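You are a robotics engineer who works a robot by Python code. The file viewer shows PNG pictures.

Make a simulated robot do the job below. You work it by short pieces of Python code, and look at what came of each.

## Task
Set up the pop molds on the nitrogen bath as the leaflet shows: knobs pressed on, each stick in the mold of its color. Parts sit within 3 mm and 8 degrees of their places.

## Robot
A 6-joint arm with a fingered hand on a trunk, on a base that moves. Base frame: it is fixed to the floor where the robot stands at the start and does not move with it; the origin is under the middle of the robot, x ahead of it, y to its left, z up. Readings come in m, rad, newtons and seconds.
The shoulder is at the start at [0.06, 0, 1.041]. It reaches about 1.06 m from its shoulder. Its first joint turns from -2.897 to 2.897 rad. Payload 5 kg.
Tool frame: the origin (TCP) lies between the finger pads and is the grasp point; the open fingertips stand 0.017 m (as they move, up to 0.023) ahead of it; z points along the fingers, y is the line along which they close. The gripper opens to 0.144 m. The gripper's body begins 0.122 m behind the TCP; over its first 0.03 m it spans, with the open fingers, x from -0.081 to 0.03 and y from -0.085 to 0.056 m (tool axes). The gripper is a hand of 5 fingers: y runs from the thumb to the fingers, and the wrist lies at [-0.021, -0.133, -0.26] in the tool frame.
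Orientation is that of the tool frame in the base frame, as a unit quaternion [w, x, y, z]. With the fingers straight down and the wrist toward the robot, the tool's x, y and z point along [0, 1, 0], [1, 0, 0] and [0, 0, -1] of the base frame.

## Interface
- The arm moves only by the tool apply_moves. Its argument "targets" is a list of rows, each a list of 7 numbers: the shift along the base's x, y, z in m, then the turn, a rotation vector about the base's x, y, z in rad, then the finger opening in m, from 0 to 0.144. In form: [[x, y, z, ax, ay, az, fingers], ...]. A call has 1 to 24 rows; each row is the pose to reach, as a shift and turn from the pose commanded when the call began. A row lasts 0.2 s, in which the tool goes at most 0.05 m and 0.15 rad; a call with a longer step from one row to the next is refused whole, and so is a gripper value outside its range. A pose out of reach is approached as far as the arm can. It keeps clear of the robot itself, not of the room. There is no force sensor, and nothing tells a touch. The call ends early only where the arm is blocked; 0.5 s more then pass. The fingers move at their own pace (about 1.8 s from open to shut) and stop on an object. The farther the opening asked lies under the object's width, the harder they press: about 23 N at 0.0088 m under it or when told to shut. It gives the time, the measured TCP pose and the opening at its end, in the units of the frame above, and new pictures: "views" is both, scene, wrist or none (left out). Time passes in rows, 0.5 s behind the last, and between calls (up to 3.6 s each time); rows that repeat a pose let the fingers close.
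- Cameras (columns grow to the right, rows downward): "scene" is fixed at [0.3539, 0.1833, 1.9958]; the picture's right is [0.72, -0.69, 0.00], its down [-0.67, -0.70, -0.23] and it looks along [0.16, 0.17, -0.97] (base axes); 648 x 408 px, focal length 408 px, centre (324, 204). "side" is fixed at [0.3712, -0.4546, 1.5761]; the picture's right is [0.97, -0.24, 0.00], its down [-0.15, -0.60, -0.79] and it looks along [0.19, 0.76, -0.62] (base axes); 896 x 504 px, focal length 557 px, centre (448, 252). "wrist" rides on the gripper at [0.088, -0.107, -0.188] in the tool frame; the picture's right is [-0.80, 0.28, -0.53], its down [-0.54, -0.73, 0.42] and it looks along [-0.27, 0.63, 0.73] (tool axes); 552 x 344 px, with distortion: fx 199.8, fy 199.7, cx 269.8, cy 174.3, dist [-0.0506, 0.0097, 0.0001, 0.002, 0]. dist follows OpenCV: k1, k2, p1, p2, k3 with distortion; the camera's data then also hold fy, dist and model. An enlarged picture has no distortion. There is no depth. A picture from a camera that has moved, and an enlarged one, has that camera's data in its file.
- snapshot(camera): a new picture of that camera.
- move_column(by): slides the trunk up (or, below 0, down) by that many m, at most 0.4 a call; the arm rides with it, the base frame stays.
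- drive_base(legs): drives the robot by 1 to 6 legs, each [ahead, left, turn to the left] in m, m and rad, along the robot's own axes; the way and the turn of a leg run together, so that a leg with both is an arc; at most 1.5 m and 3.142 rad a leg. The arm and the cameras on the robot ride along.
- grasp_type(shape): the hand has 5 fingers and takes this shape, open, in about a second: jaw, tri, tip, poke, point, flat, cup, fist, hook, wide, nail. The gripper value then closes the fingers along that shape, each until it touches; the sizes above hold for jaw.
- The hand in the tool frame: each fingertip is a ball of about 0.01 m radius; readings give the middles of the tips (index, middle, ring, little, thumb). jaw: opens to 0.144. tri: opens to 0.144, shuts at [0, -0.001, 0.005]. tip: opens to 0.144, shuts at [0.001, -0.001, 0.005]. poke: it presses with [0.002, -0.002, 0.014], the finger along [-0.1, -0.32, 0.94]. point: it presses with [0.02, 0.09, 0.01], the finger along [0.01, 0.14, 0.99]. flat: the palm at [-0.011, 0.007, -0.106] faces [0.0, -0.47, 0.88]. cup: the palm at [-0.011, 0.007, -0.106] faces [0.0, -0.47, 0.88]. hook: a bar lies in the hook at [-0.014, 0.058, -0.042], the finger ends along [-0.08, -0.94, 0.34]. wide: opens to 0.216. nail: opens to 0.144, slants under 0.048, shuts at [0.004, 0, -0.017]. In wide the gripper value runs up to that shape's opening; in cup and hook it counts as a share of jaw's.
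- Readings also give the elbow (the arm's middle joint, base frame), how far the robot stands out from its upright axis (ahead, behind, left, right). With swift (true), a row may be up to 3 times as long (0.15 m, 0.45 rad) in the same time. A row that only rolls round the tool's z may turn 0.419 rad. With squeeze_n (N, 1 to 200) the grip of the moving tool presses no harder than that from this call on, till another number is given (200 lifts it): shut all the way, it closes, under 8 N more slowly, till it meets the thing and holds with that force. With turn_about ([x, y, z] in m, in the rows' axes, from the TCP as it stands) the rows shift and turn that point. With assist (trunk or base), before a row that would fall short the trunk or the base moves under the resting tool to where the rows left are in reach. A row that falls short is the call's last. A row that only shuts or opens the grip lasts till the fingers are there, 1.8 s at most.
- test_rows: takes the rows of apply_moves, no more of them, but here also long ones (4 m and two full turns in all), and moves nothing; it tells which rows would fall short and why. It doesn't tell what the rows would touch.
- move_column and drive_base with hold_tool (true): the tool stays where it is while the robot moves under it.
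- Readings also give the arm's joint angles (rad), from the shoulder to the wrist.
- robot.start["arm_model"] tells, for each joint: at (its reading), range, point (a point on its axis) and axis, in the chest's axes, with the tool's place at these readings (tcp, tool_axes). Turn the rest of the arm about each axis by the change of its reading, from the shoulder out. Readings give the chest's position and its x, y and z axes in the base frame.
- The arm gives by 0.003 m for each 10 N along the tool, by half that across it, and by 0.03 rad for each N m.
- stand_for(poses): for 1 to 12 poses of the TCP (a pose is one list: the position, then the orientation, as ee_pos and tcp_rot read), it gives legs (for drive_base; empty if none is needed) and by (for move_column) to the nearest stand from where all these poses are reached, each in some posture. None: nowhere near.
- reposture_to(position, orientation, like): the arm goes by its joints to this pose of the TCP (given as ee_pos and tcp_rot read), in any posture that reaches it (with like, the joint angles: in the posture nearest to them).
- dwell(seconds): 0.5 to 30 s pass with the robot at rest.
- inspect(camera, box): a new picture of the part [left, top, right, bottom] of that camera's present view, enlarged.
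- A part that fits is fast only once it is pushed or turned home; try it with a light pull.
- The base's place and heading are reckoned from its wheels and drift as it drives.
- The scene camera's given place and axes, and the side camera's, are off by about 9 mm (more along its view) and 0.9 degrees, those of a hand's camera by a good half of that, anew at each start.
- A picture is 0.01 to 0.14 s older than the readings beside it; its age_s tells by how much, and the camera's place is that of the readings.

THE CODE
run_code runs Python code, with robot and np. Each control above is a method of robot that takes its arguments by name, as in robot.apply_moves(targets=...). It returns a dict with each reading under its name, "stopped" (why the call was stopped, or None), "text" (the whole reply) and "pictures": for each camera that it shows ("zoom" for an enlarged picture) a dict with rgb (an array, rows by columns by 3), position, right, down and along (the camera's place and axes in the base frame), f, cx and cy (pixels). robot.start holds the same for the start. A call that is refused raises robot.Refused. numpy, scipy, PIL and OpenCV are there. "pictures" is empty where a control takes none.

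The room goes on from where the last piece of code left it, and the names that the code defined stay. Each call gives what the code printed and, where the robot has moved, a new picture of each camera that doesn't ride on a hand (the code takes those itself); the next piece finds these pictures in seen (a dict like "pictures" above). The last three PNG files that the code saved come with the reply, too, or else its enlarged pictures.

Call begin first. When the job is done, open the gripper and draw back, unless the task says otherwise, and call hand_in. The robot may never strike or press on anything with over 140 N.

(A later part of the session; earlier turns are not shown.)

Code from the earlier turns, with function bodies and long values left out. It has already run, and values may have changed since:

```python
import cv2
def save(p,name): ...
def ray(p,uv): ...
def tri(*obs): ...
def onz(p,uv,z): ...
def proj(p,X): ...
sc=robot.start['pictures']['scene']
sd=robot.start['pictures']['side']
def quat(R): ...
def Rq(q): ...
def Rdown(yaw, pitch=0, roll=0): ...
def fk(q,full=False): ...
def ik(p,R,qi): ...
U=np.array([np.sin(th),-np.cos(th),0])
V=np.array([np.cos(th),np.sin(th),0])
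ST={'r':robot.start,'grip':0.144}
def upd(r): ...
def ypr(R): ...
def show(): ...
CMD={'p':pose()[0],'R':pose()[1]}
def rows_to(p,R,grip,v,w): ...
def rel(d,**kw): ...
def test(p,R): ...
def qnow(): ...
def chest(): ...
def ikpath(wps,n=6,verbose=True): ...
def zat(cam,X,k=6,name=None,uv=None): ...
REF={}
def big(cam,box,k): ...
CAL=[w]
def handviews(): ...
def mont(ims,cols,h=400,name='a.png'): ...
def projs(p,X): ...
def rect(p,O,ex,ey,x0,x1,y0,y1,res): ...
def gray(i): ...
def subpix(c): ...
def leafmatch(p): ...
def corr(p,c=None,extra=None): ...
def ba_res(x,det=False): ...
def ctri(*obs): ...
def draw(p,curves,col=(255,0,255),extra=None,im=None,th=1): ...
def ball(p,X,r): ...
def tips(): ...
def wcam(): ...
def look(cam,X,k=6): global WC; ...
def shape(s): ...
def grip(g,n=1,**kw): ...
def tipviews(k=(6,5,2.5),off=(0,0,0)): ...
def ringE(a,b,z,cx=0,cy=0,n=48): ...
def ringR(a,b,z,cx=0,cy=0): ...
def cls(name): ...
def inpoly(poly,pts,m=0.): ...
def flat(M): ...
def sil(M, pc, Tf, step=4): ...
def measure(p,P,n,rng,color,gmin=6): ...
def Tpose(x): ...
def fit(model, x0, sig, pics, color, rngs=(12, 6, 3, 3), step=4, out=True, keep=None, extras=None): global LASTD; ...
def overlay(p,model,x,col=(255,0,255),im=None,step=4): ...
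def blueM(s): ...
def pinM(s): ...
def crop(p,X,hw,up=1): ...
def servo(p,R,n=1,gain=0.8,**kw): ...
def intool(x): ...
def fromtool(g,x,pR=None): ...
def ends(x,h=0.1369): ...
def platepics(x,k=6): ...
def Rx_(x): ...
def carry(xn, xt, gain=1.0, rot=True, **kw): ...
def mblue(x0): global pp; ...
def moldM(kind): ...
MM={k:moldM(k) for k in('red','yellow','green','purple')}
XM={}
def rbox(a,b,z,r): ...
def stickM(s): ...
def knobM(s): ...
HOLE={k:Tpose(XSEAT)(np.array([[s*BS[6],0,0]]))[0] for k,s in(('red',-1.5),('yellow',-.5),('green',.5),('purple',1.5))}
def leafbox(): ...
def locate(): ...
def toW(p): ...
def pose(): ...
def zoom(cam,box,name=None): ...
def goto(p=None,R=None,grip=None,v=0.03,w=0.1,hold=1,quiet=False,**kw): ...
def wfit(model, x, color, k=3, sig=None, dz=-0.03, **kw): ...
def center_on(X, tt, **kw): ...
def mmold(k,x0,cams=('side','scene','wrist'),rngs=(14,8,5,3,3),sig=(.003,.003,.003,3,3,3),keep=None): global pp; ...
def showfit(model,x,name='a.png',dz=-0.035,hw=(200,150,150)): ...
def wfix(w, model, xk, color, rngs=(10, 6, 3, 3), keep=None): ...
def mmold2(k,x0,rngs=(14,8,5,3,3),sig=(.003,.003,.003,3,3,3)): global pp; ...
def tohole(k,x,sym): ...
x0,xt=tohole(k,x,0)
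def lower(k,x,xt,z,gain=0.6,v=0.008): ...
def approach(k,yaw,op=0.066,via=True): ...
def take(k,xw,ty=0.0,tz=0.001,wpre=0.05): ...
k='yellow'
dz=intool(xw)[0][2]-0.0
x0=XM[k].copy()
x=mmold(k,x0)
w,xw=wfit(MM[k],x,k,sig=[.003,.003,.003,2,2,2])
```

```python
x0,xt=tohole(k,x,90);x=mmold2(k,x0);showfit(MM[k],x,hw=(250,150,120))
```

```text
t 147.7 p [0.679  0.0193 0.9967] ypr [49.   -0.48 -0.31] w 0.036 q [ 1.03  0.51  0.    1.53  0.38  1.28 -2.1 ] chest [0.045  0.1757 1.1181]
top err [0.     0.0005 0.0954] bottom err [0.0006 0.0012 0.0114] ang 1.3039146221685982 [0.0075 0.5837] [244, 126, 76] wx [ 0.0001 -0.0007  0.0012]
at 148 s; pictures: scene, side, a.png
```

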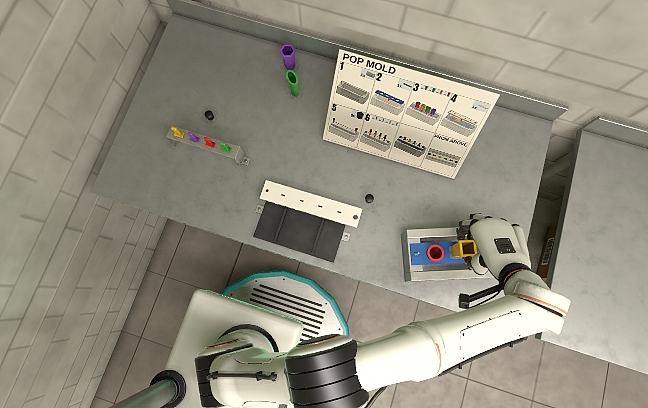

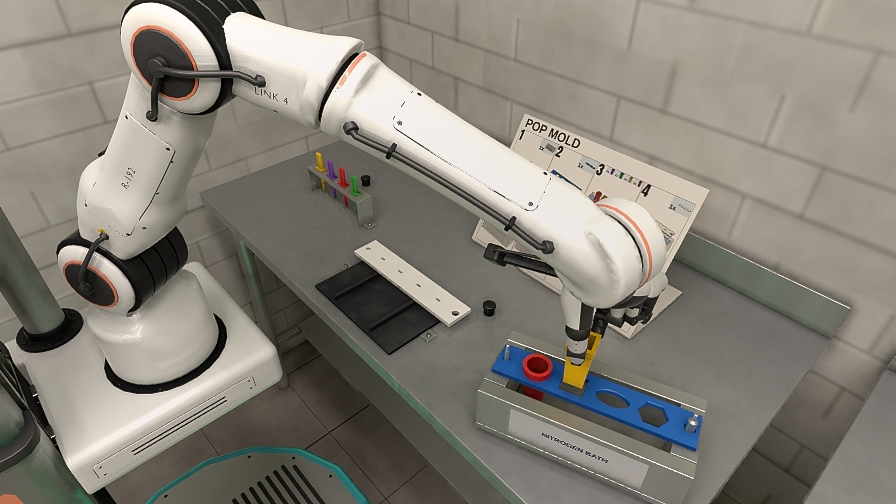

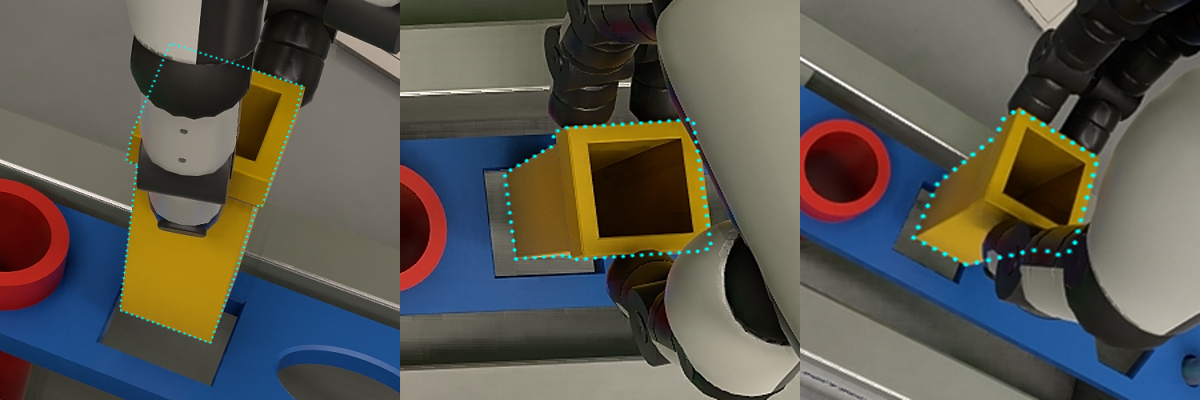

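```python
def lower(k,x,xt,z,gain=0.6,v=0.008,ga=(0.9,0.5,0.5)):
    t=x.copy();t[:2]+=gain*(xt[:2]-x[:2]);t[2]=z;t[3:6]+=np.array(ga)*(xt[3:6]-x[3:6])
    carry(x,t,v=v,hold=3);return mmold2(k,t,sig=(.003,.003,.003,3,0.2,0.2))
def insert(k,x,xt):
    x=lower(k,x,xt,0.9017+0.05)
    if np.abs(x[:2]-xt[:2]).max()<0.0015 and abs(x[3]-xt[3])<2:
        x=lower(k,x,xt,0.9017+0.017,v=0.005,ga=(0.7,0,0))
    print(ST['r']['fingertips']);return x
x=insert(k,x,xt);showfit(MM[k],x,hw=(200,120,100),dz=0)
```

```text
t 149.6 p [0.6792 0.0212 0.9506] ypr [47.55 -0.31 -0.49] w 0.036 q [ 1.03  0.55  0.    1.59  0.46  1.18 -2.12] chest [0.045  0.1757 1.1181]
top err [0.0002 0.0012 0.0507] bottom err [-0.0001  0.0011 -0.0333] ang -1.634514752513077 [ 0.0884 -0.1524] [94, 58, 47] wx [0.0009 0.0003 0.0006]
t 151.7 p [0.6796 0.0193 0.9195] ypr [48.43 -0.52 -0.41] w 0.0351 q [ 1.03  0.6   0.    1.59  0.49  1.14 -2.17] chest [0.0447 0.1757 1.1181]
top err [0.0005 0.0006 0.0184] bottom err [-0.0012  0.002  -0.0656] ang 0.7721117290009261 [ 1.5284 -0.0369] [91, 60, 41] wx [ 0.0004 -0.0011  0.0001]
[[0.0111, 0.0274, 0.0042], [-0.0124, 0.0264, 0.0059], [-0.0358, -0.0061, -0.0931], [-0.0516, -0.0072, -0.1], [0.0004, -0.0281, 0.0037]]
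at 152 s; pictures: scene, side, a.png
```

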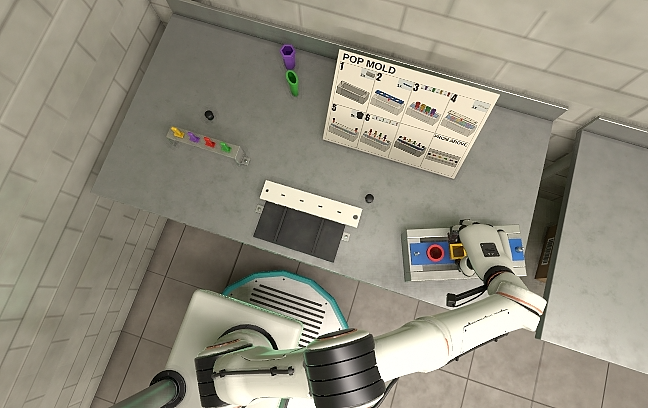

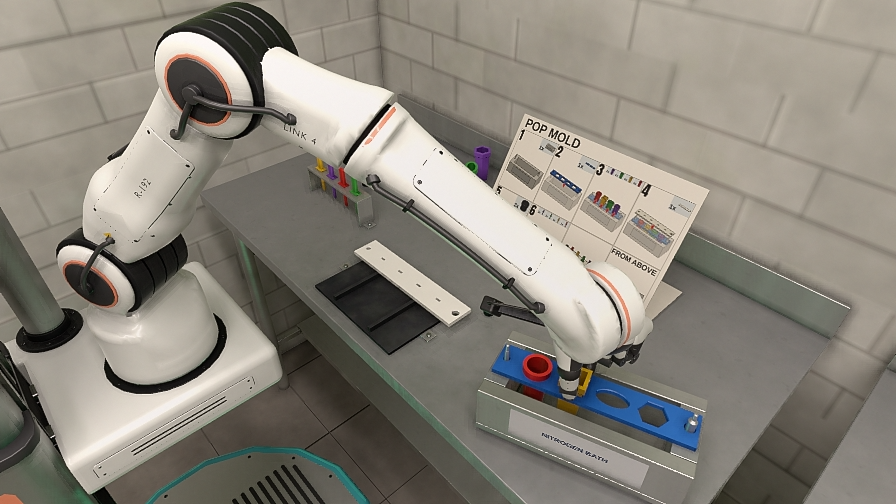

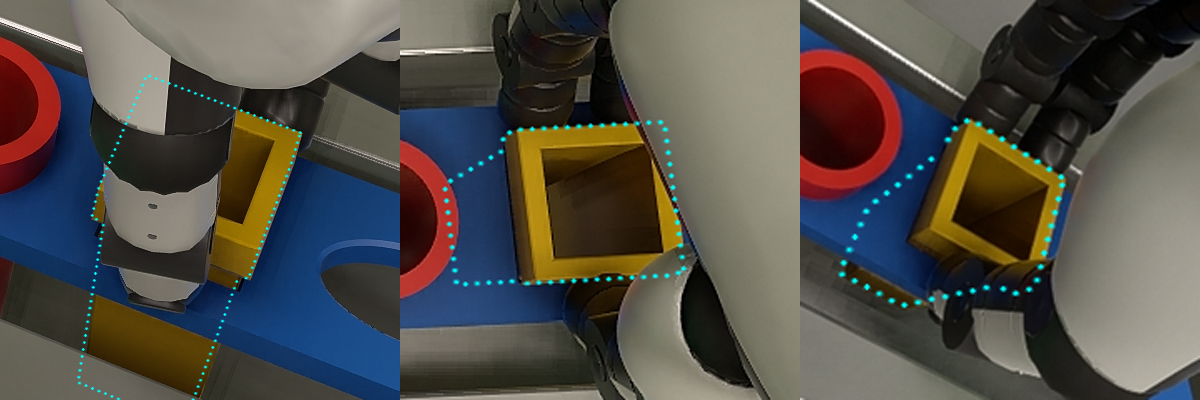

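```python
def release(k,xt,op=0.052):
    grip(op,2)
    rel([0,0,0.03],v=0.01,quiet=True);rel([0,0,0.09],hold=2,quiet=True)
    xt[2]=0.9017+0.012;x=mmold2(k,xt,sig=(.003,.003,.003,3,0,0));showfit(MM[k],x,hw=(200,120,100),dz=0);return x
release(k,xt)
k='green';yaw=XM[k][3]-90
goto([0.6,0.15,1.06],Rdown(48),grip=0.056,quiet=True,v=0.04);goto([0.53,0.52,1.06],Rdown(20),quiet=True,v=0.04)
goto(XM[k][:3]-V*0.15+[0,0,0.15],Rdown(yaw),quiet=True)
w,xw=approach(k,yaw,via=False)
save(look('scene',CMD['p']+[0,0,0.08],3),'b.png');save(look('side',CMD['p']+[0,0,0.05],4),'c.png')
```

```text
w 0.0523 [[0.0123, 0.0365, 0.0061], [-0.0119, 0.0358, 0.0053], [-0.0344, -0.0101, -0.0793], [-0.0522, -0.0105, -0.0903], [0.0, -0.0366, 0.0043]]
top err [-0.0003  0.0004  0.012 ] bottom err [-0.0003  0.0004 -0.072 ] ang -1.7401615124596646 [0. 0.] [113, 65, 33] wx [0.0042 0.0018 0.0017]
t 166.3 p [0.7219 0.7122 0.9087] ypr [-18.39  -0.09  -0.07] w 0.0552 q [-0.33  1.01  0.    0.91 -1.02  1.22  1.11] chest [0.0436 0.178  1.1182]
wrist sees shift [-0.0001  0.0011  0.0005 -0.1747  0.      0.    ] 81 in tool [ 0.0016 -0.0015  0.0264]
at 166 s; pictures: scene, side, a.png, b.png, c.png
```

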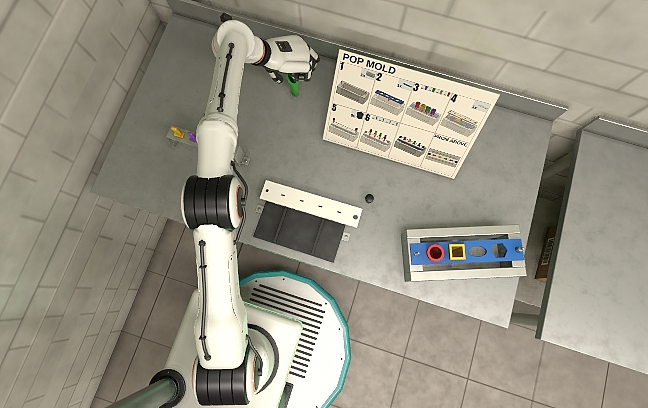

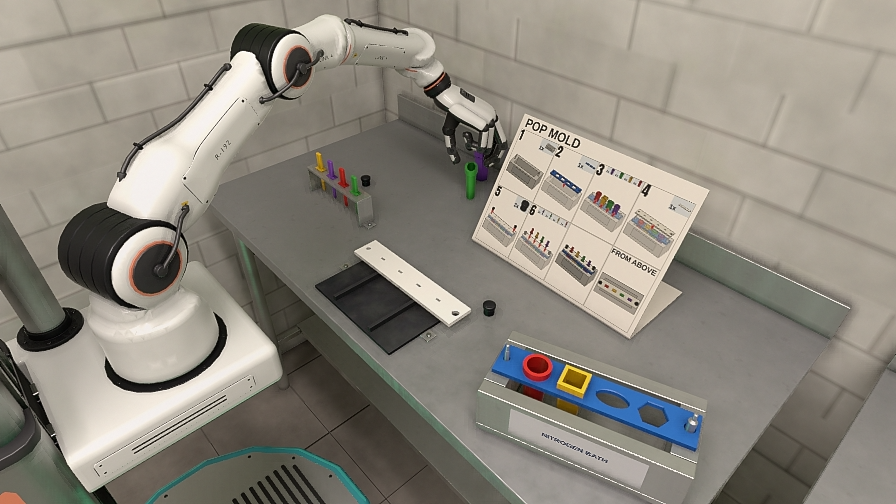

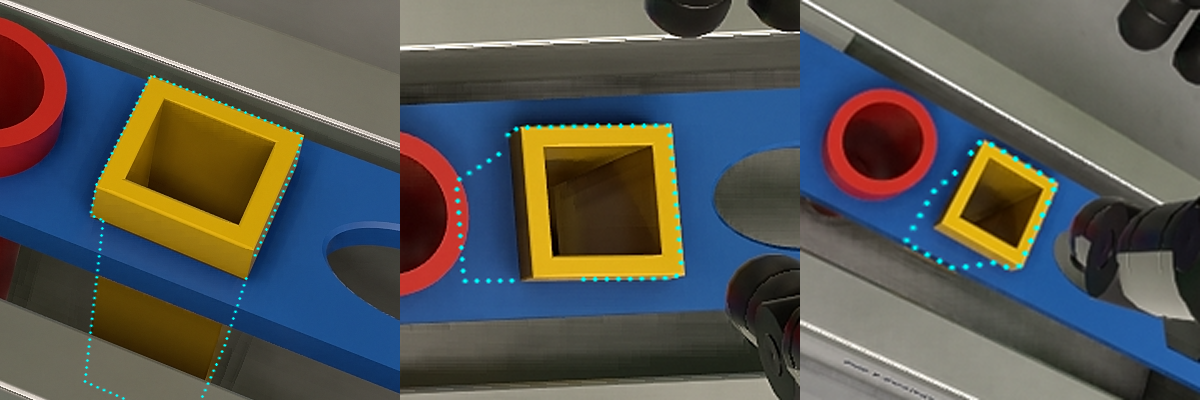

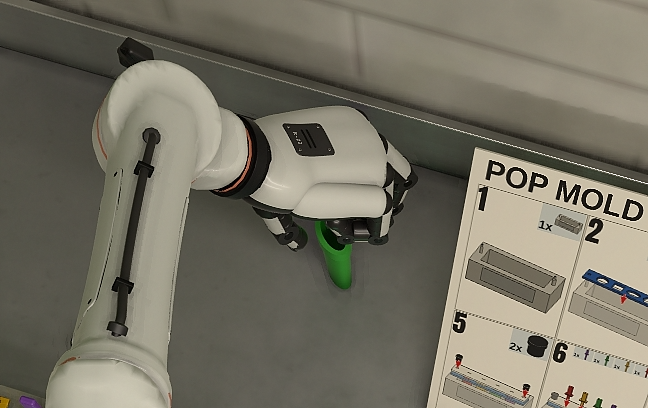

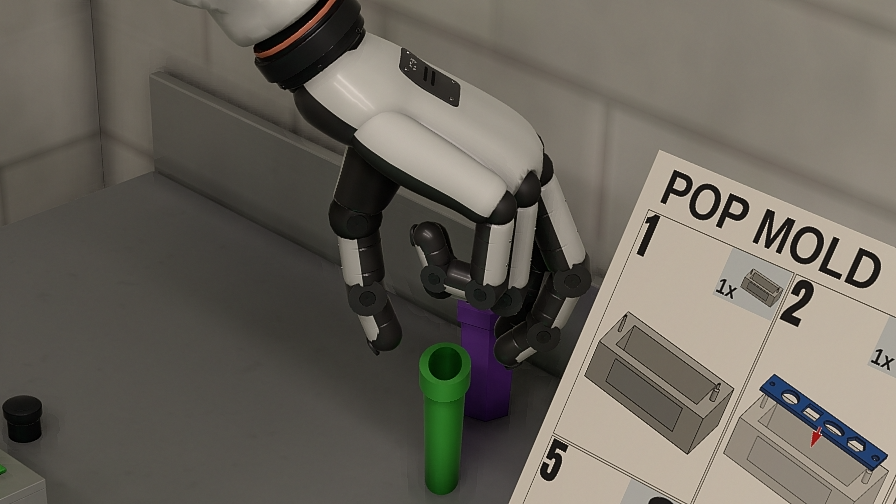

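```python
x=take(k,xw,0.0,tz=0.0003,wpre=0.04);showfit(MM[k],x);print(ST['r']['fingertips'])
```

```text
t 168.5 p [0.7214 0.715  0.8807] ypr [-18.39  -0.09  -0.07] w 0.0552 q [-0.33  1.04  0.    0.91 -1.03  1.18  1.15] chest [0.0436 0.178  1.1182]
wrist sees shift [ 0.0049 -0.0061 -0.0108  0.      0.      0.    ] 105 in tool [-0.0061  0.0068  0.0098]
w 0.0411 [[0.0121, 0.0281, 0.005], [-0.0131, 0.0283, 0.0048], [-0.035, -0.0102, -0.0816], [-0.0504, -0.0106, -0.0903], [-0.0003, -0.0265, 0.0024]]
w 0.028 [[0.0121, 0.0216, 0.0044], [-0.0127, 0.0229, 0.0054], [-0.0354, -0.0102, -0.0848], [-0.0513, -0.0099, -0.0929], [0.0003, -0.0243, 0.0035]]
t 172.4 p [0.7207 0.7142 0.896 ] ypr [-18.39  -0.09  -0.07] w 0.0272 q [-0.33  1.02  0.    0.91 -1.03  1.2   1.13] chest [0.0437 0.1781 1.1181]
fit [ 0.722   0.7121  0.8978 71.9749 -1.6264  1.6961  0.0263  0.0158  0.0121  0.003   0.0069  0.0844] [(168, 0.28), (43, 0.48), (89, 0.24)]
[-0.0016  0.0019 -0.0017]
[[0.0121, 0.0216, 0.0044], [-0.0116, 0.0227, 0.0056], [-0.0357, -0.0072, -0.0926], [-0.0523, -0.0083, -0.0998], [0.0003, -0.0243, 0.0035]]
at 172 s; pictures: scene, side, a.png
```

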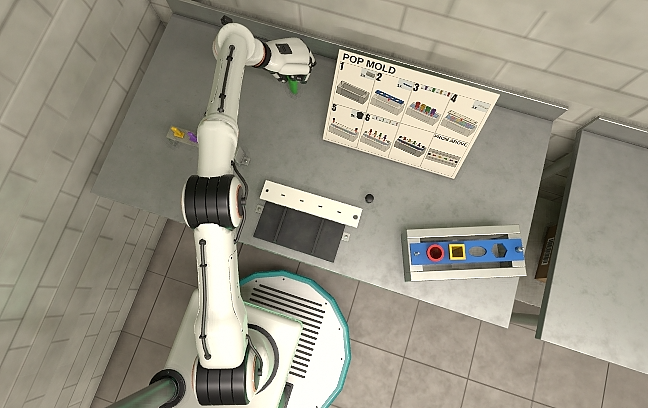

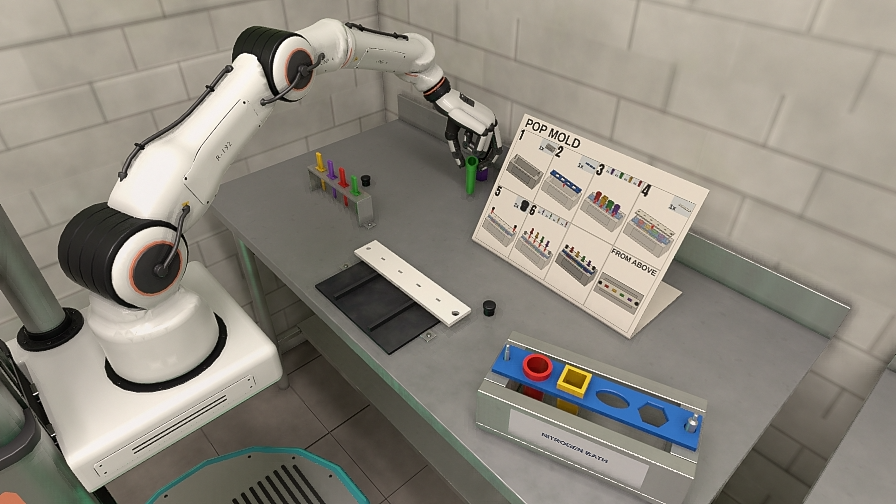

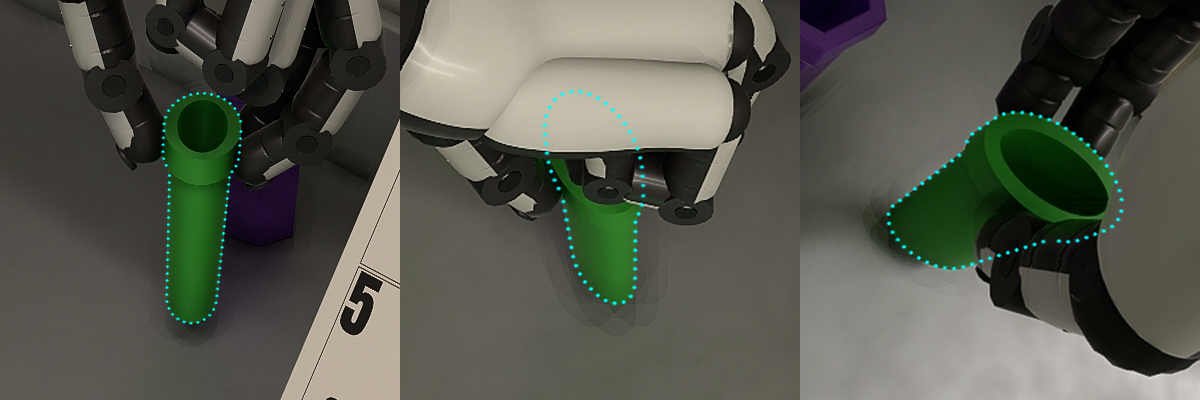

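```python
g=intool(x);p,R=pose()
goto([p[0],p[1],1.04],v=0.025,quiet=True);rel(-V*0.15,quiet=True)
x0,xt=tohole(k,fromtool(g,x),180);x=mmold2(k,x0);showfit(MM[k],x,hw=(250,150,120))
```

```text
t 186.9 p [ 0.7191 -0.0177  0.992 ] ypr [48.2  -1.75 -2.03] w 0.0271 q [ 1.05  0.64  0.    1.34  0.38  1.32 -2.11] chest [0.0434 0.1757 1.1183]
top err [-0.0008  0.0001  0.0923] bottom err [ 0.0019 -0.0021  0.0084] ang -0.2979972548350176 [-2.3675  0.086 ] [265, 72, 58] wx [0.0017 0.0004 0.0007]
at 187 s; pictures: scene, side, a.png
```

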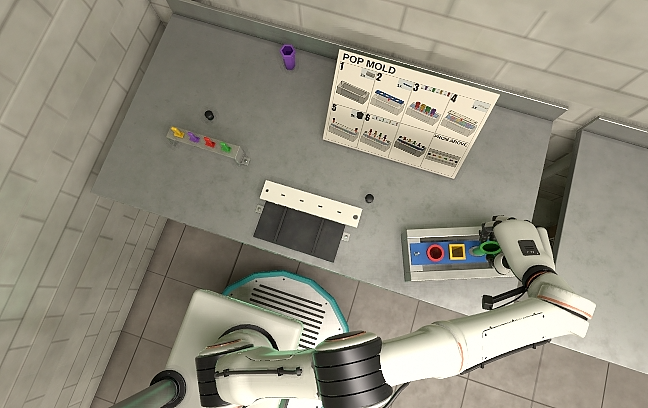

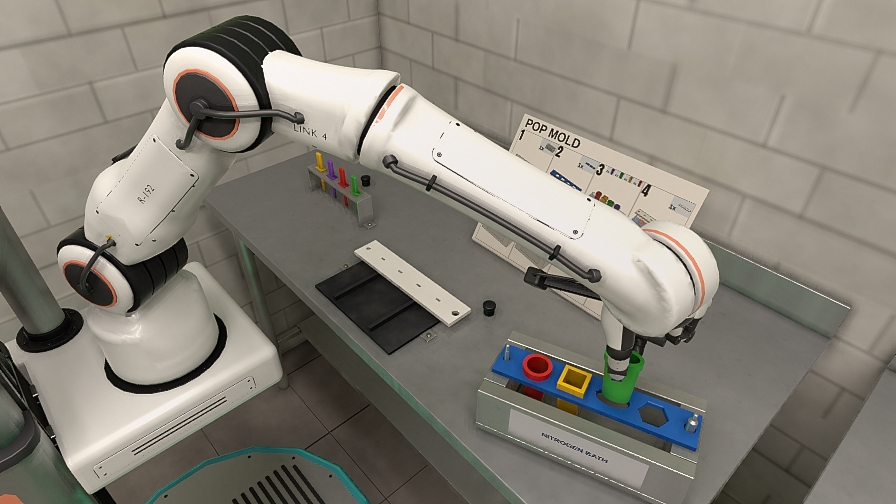

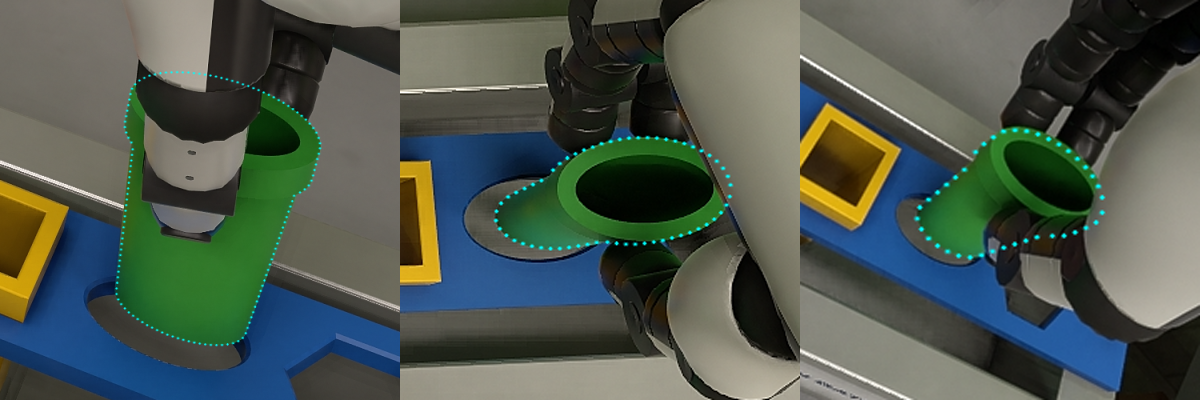

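```python
carry(x,xt,gain=0.9,hold=3);x=mmold2(k,xt)
if np.abs(Tpose(x)(np.array([0,0,-0.084]))-HOLE[k])[:2].max()<0.002:
    x=lower(k,x,xt,0.9017+0.05)
    if np.abs(x[:2]-xt[:2]).max()<0.0015 and abs(x[3]-xt[3])<2.5:
        x=lower(k,x,xt,0.9017+0.02,v=0.005,ga=(0.5,0,0))
print(ST['r']['fingertips']);showfit(MM[k],x,hw=(200,120,100),dz=0)
```

```text
t 188.0 p [ 0.7192 -0.0175  0.9918] ypr [48.38 -1.73  0.29] w 0.0271 q [ 1.06  0.67  0.    1.29  0.34  1.38 -2.09] chest [0.0434 0.1757 1.1183]
top err [-0.0005  0.0002  0.0921] bottom err [-0.0004  0.0002  0.0081] ang -0.18950546163985393 [-0.0211  0.077 ] [268, 100, 60] wx [ 0.0022  0.0018 -0.    ]
t 189.9 p [ 0.7213 -0.0188  0.9478] ypr [48.38 -1.73  0.29] w 0.0271 q [ 1.06  0.72  0.    1.32  0.39  1.31 -2.13] chest [0.0435 0.1757 1.1183]
top err [0.0006 0.0002 0.0495] bottom err [ 0.0006 -0.0011 -0.0345] ang -0.9810406455315359 [-0.5496 -0.6741] [127, 60, 25] wx [ 0.0038 -0.0002  0.001 ]
t 191.8 p [ 0.7193 -0.0176  0.9213] ypr [48.99 -1.61  0.6 ] w 0.0271 q [ 1.06  0.76  0.    1.33  0.42  1.28 -2.15] chest [0.0434 0.1757 1.1183]
top err [-0.0005  0.0003  0.0217] bottom err [-0.0009 -0.0005 -0.0623] ang 0.2084110708788458 [-0.1507 -0.6425] [76, 51, 31] wx [ 0.0016 -0.0006  0.0006]
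[[0.0127, 0.0223, 0.005], [-0.0131, 0.0227, 0.0047], [-0.0357, -0.0072, -0.0926], [-0.0532, -0.0065, -0.0996], [0.0, -0.0247, 0.0043]]
at 192 s; pictures: scene, side, a.png
```

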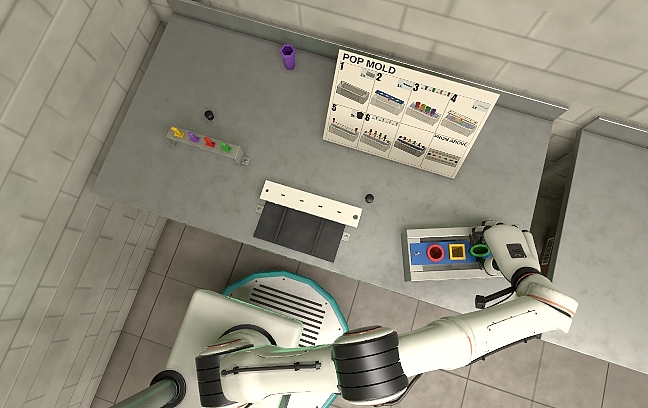

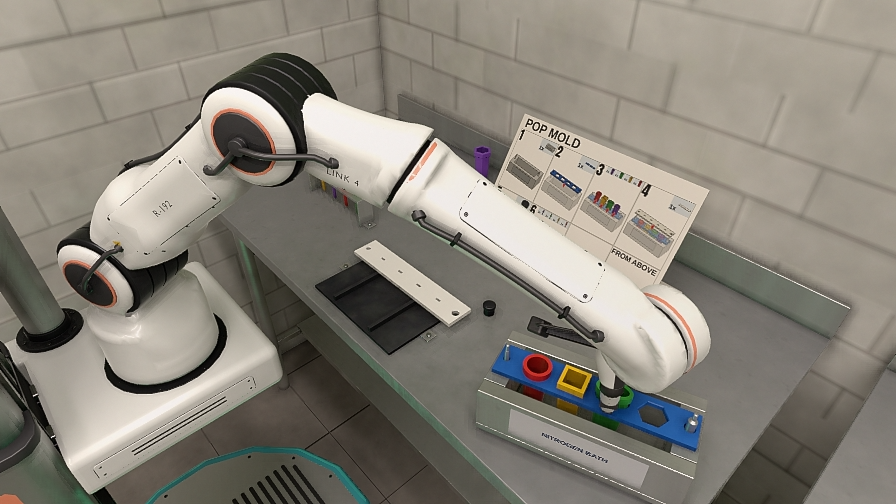

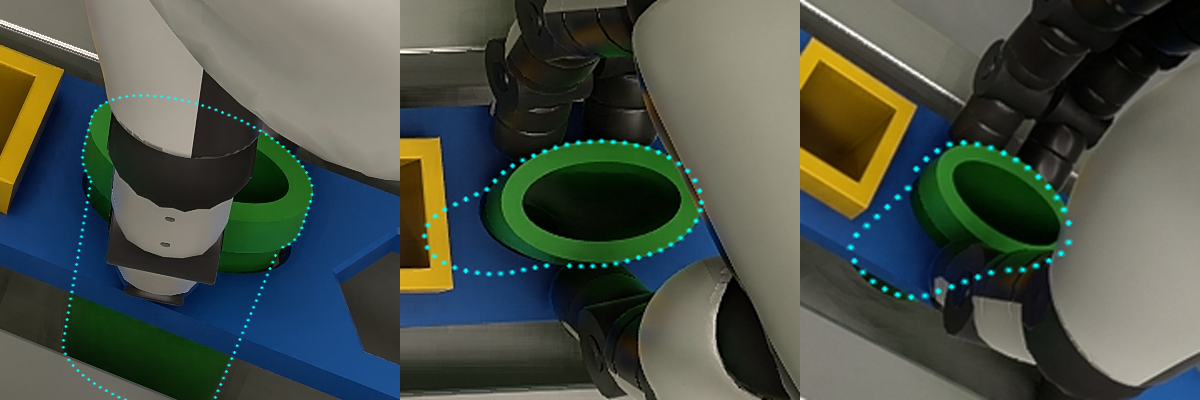

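```python
rel([0.0002,0,-0.0025],hold=2)
release(k,xt,0.044)
k='purple';yaw=XM[k][3]+90
goto([0.6,0.15,1.06],Rdown(48),grip=0.064,quiet=True,v=0.04);goto([0.53,0.52,1.06],Rdown(yaw),quiet=True,v=0.04)
goto(XM[k][:3]-V*0.15+[0,0,0.15],Rdown(yaw),quiet=True)
w,xw=approach(k,yaw,via=False)
save(look('side',CMD['p']+[0,0,0.03],4),'b.png');save(overlay(w,MM[k],xw,(0,255,255)),'c.png')
```

```text
t 192.6 p [ 0.7195 -0.0178  0.9211] ypr [48.78 -1.44  0.41] w 0.0271 q [ 1.05  0.76  0.    1.33  0.41  1.28 -2.15] chest [0.0431 0.1758 1.1183]
w 0.0437 [[0.0114, 0.0309, 0.0056], [-0.0121, 0.0315, 0.0042], [-0.0362, -0.01, -0.0788], [-0.0513, -0.0109, -0.088], [0.0, -0.0335, 0.0042]]
top err [0.0004 0.0005 0.0122] bottom err [ 0.0004  0.0005 -0.0718] ang -0.14796710786168887 [0. 0.] [99, 47, 26] wx [ 0.0081  0.001  -0.0004]
t 208.3 p [0.7665 0.7863 0.909 ] ypr [43.7  -0.17  0.2 ] w 0.061 q [-0.18  1.18  0.    0.59 -0.13  0.84 -0.35] chest [0.0442 0.1763 1.1169]
wrist sees shift [-0.0014  0.0023  0.0015 -0.0729  0.      0.    ] 133 in tool [0.     0.0076 0.0255]
at 208 s; pictures: scene, side, a.png, b.png, c.png
```

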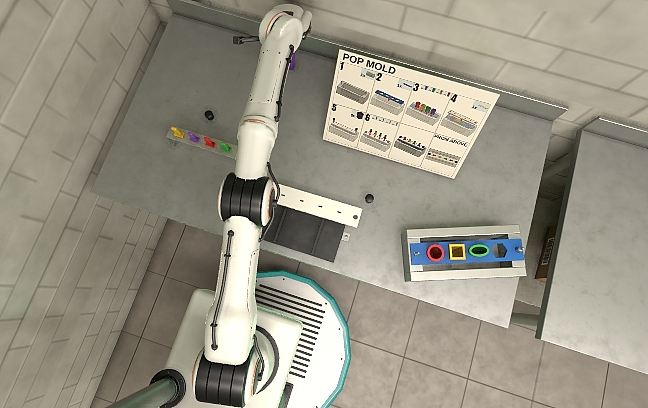

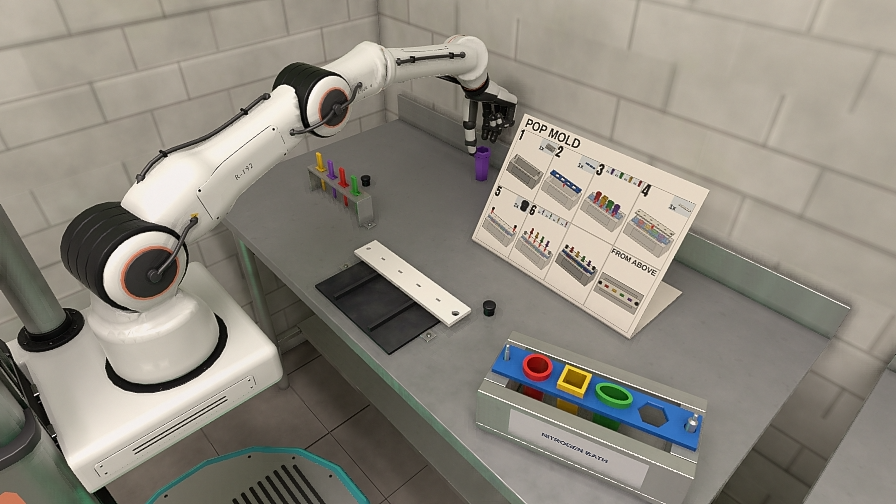

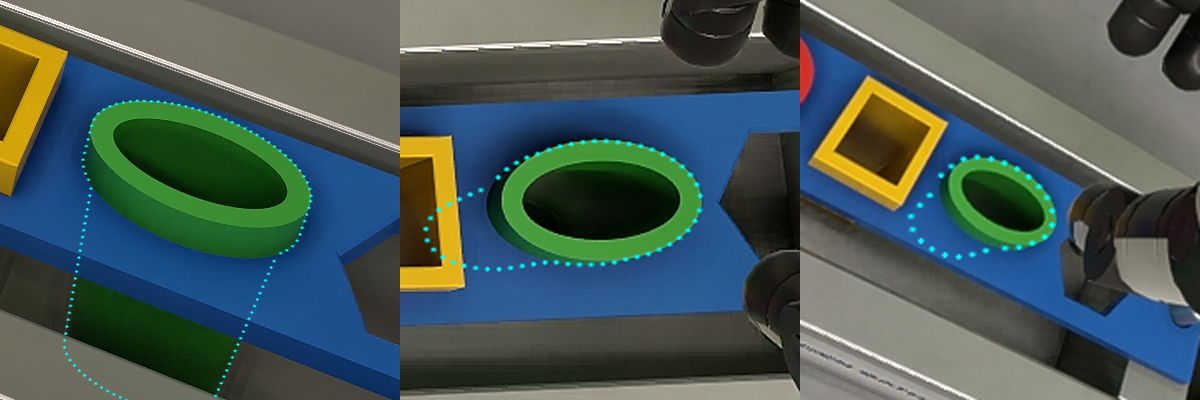

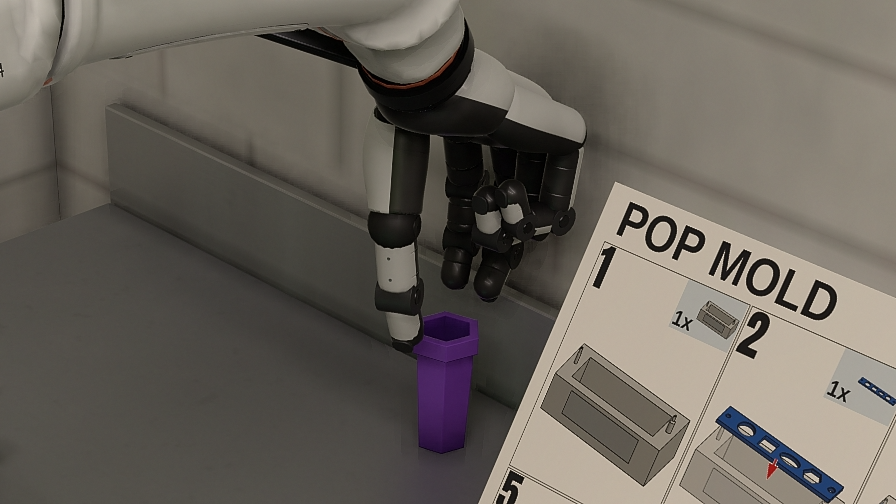

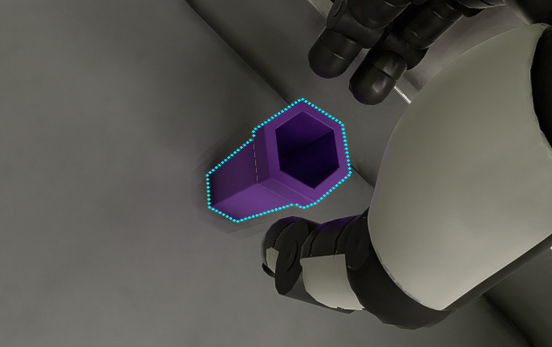

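```python
print(ST['r']['fingertips'],CMD['p'])
rel(-V*0.03+[0,0,0.01],v=0.01,hold=3);print(ST['r']['fingertips'],CMD['p'])
save(look('side',CMD['p']+[0,0,0.05],4),'a.png');save(REF['pg','scene'],'b.png');save(REF['pg','side'],'c.png')
```

```text
[[0.0112, 0.0417, 0.0062], [-0.0112, 0.0422, 0.0059], [-0.0362, -0.01, -0.0788], [-0.0519, -0.0126, -0.0878], [0.0011, -0.0428, 0.0036]] [0.7733 0.7893 0.907 ]
t 209.7 p [0.7384 0.7715 0.9181] ypr [43.7  -0.17  0.2 ] w 0.061 q [-0.19  1.    0.    0.89 -0.09  0.7  -0.32] chest [0.0441 0.1762 1.1169]
[[0.0112, 0.0417, 0.0062], [-0.0112, 0.0422, 0.0059], [-0.0362, -0.01, -0.0788], [-0.0519, -0.0126, -0.0878], [0.0011, -0.0428, 0.0036]] [0.7469 0.7751 0.917 ]
at 210 s; pictures: scene, side, a.png, b.png, c.png
```

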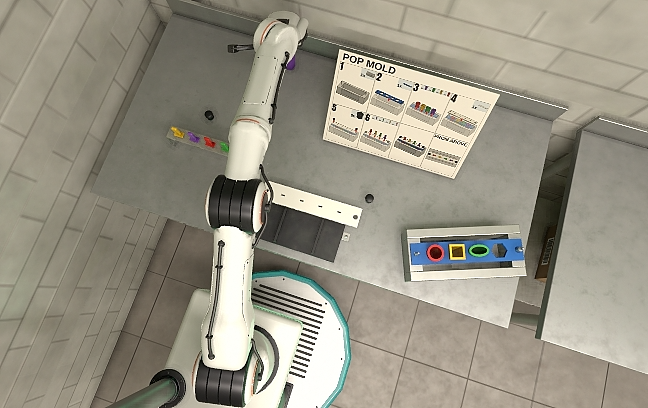

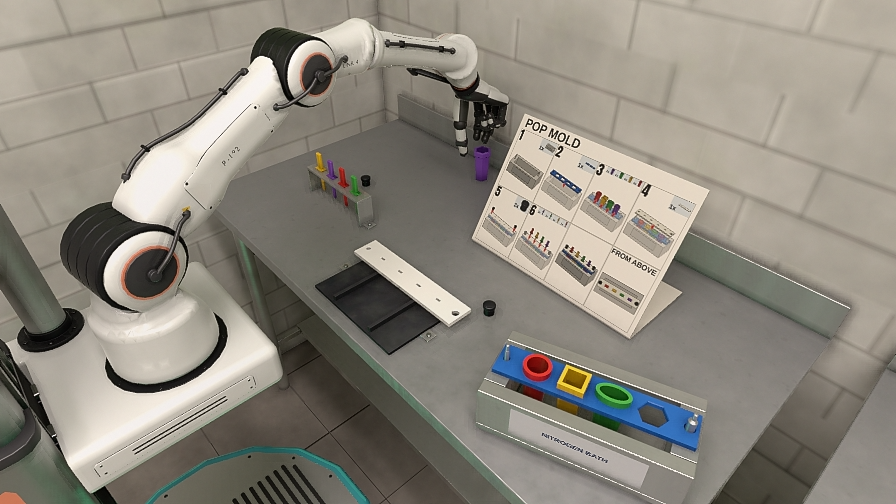

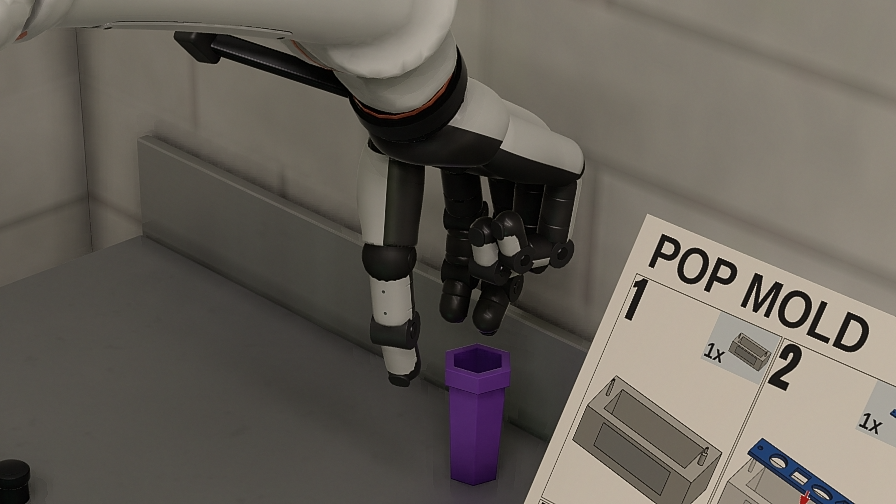

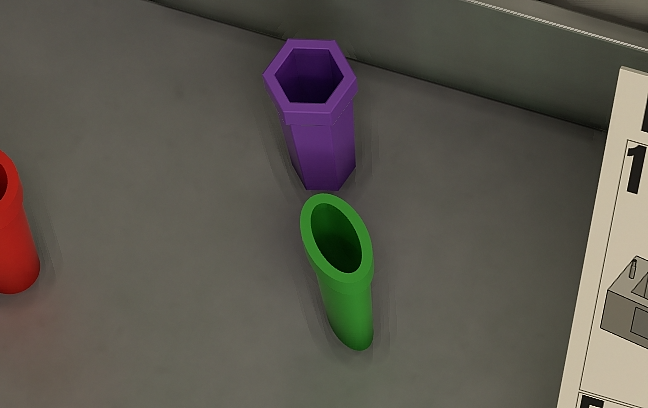

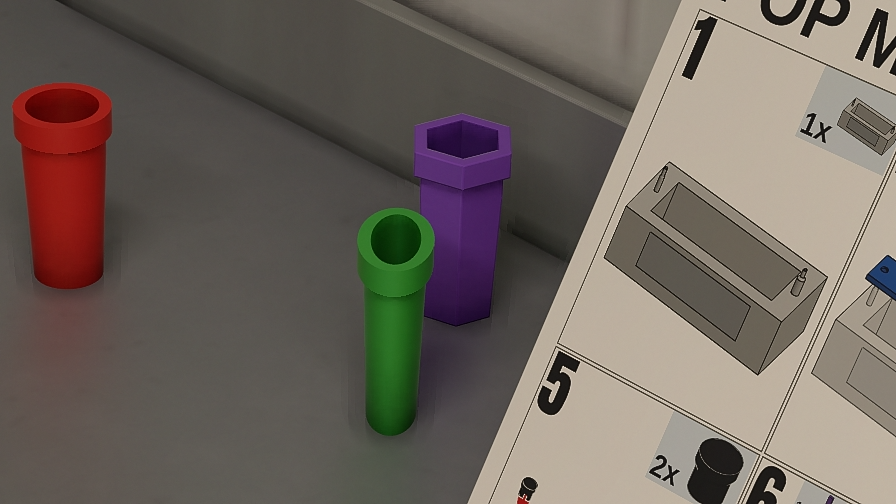

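```python
print(ST['r']['text'])
def ncc(a,b):
    m=(a>5)&(b>5)
    hp=lambda i:cv2.GaussianBlur(i,(0,0),1)-cv2.GaussianBlur(i,(0,0),6)
    m=cv2.erode(m.astype(np.uint8),np.ones((25,25)))>0
    a,b=hp(a)[m],hp(b)[m];return float((a*b).sum()/np.sqrt((a*a).sum()*(b*b).sum()+1e-9))
Z=np.array([0,0,1.]);o=[]
for v in np.arange(1.13,1.26,0.01):
    ims=[cv2.cvtColor(rect(corr(p,extra=p.get('extra')),V*v+Z*1.25,U,-Z,-0.7,-0.2,0,0.33,0.002),cv2.COLOR_RGB2GRAY).astype(np.float32) for p in (sd,CAL[1],CAL[0])]
    o.append((round(v,3),round(ncc(ims[0],ims[1]),2),round(ncc(ims[0],ims[2]),2)))
print(o)
X,e=ctri((sd,(400,95)),(sc,(168,0)));print(X,X@V,e)
X=onz(corr(REF['pg','scene']),(480,97),0.798);print('backsplash foot',X@V)
test(XM[k][:3]+[0,0,0.12],Rdown(yaw));test(XM[k][:3],Rdown(yaw))
```

```text
time: 209.7
ee_pos: [0.7355, 0.7717, 0.9185]
tcp_rot: [-0.001, 0.391, 0.92, 0.002]
gripper_width: 0.061
shape: tri
fingertips: [[0.0112, 0.0417, 0.0062], [-0.0112, 0.0422, 0.0059], [-0.0362, -0.01, -0.0788], [-0.0519, -0.0126, -0.0878], [0.0011, -0.0428, 0.0036]]
joint angles: [-0.187, 1.005, 0.0, 0.887, -0.087, 0.702, -0.319]
elbow: [0.3435, 0.4042, 1.2727]
joints allow a turn about the tool's z of: [0.873, -0.524]
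trunk travel left (down, up): [-0.527, 0.063]
robot x, y, heading: [0.0462, 0.176, 0.499]
stands out: [0.989, 0.319, 0.319, 0.319]
chest position: [0.0441, 0.1762, 1.1169]
chest axes: [[0.8782, 0.4784, -0.002], [-0.4784, 0.8782, -0.0009], [0.0013, 0.0017, 1.0]]
[(np.float64(1.13), -0.03, 0.08), (np.float64(1.14), 0.06, 0.12), (np.float64(1.15), -0.06, 0.04), (np.float64(1.16), 0.19, 0.07), (np.float64(1.17), 0.05, 0.04), (np.float64(1.18), -0.2, 0.03), (np.float64(1.19), 0.14, -0.0), (np.float64(1.2), -0.17, -0.11), (np.float64(1.21), -0.07, -0.16), (np.float64(1.22), -0.3, -0.26), (np.float64(1.23), -0.05, -0.24), (np.float64(1.24), 0.85, -0.4), (np.float64(1.25), 0.92, -0.31), (np.float64(1.26), 0.93, -0.29)]
[0.6259 1.1778 0.887 ] 1.1094444378605646 [0.0034, 0.0034]
backsplash foot 1.1200495242725474
every row is in reach
fingertips at the last pose, as now bent (base frame): [[0.785, 0.824, 0.998], [0.802, 0.806, 0.998], [0.781, 0.753, 1.083], [0.791, 0.74, 1.092], [0.732, 0.756, 1.0]]
every row is in reach
fingertips at the last pose, as now bent (base frame): [[0.785, 0.824, 0.878], [0.802, 0.806, 0.878], [0.781, 0.753, 0.963], [0.791, 0.74, 0.972], [0.732, 0.756, 0.88]]
at 210 s; pictures: scene, side
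```

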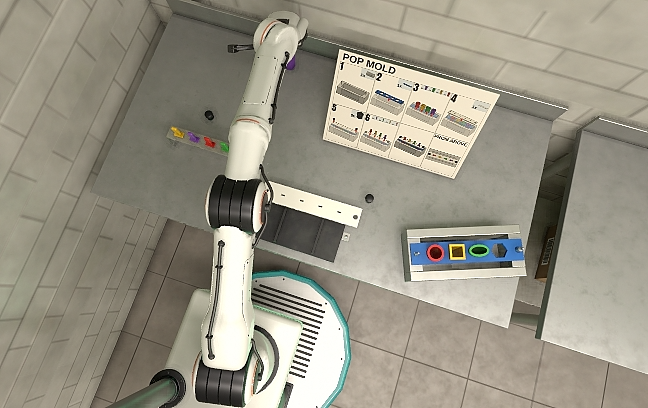

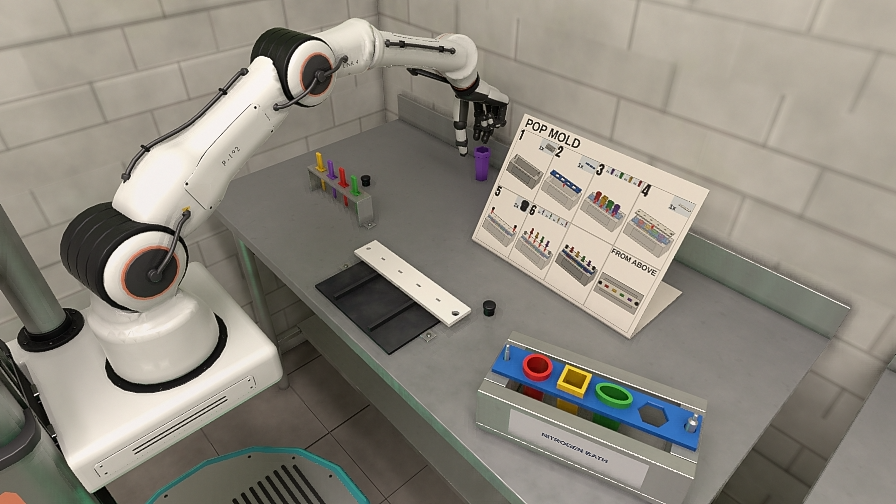

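```python
ims=[rect(corr(p,extra=p.get('extra')),V*1.16+Z*1.3,U,-Z,-0.9,0.6,0,0.5,0.002) for p in (sd,CAL[1],CAL[6],CAL[0])]
ims=[cv2.cvtColor(cv2.createCLAHE(4,(4,2)).apply(cv2.cvtColor(i,cv2.COLOR_RGB2GRAY)),cv2.COLOR_GRAY2RGB) for i in ims]
mont(ims,1,250)
```

```text
at 210 s; pictures: a.png
```

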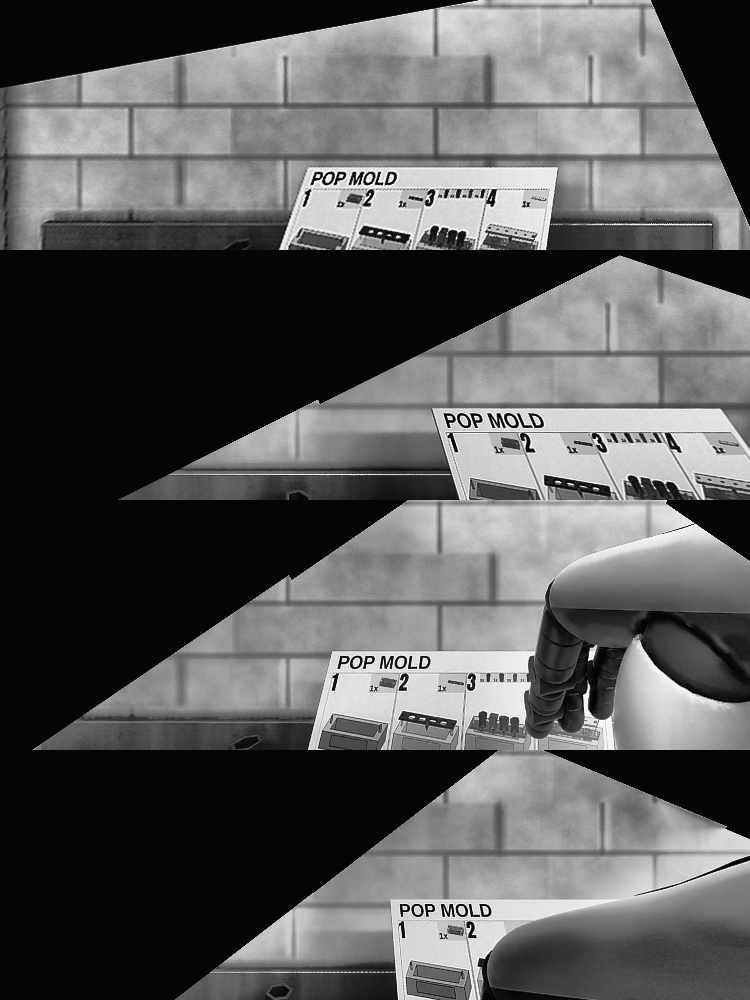

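```python
CMD['p'],CMD['R']=pose()
rel([0,0,0.06],quiet=True);rel(-V*0.12,quiet=True)
o=[]
for v in np.arange(1.12,1.17,0.004):
    ims=[cv2.cvtColor(rect(corr(p,extra=p.get('extra')),V*v+Z*1.26,U,-Z,0.02,0.45,0,0.2,0.002),cv2.COLOR_RGB2GRAY).astype(np.float32) for p in (sd,CAL[1])]
    o.append((round(float(v),3),round(ncc(ims[0],ims[1]),2)))
print(o)
goto([0.55,0.55,0.98],Rdown(-16.5),grip=0.052,hold=3);print(ST['r']['fingertips'])
p,R=pose();H1=look('side',p+R@[0,0.03,-0.05],5);H2=look('scene',p+R@[0,0.03,-0.05],5)
save(H1,'a.png');save(H2,'b.png')
```

```text
[(1.12, 0.5), (1.124, 0.53), (1.128, 0.53), (1.132, 0.7), (1.136, 0.98), (1.14, 0.84), (1.144, 0.6), (1.148, 0.57), (1.152, 0.57), (1.156, 0.53), (1.16, 0.47), (1.164, 0.4), (1.168, 0.32)]
t 215.2 p [0.5515 0.5494 0.9817] ypr [-16.51   0.16  -0.02] w 0.0519 q [-0.35  0.25  0.    1.94 -1.08  0.97  1.41] chest [0.0439 0.1767 1.1157]
[[0.0116, 0.0361, 0.0055], [-0.0114, 0.0354, 0.0064], [-0.0368, -0.0103, -0.0778], [-0.0514, -0.0125, -0.0886], [0.0001, -0.0368, 0.0039]]
at 215 s; pictures: scene, side, a.png, b.png
```

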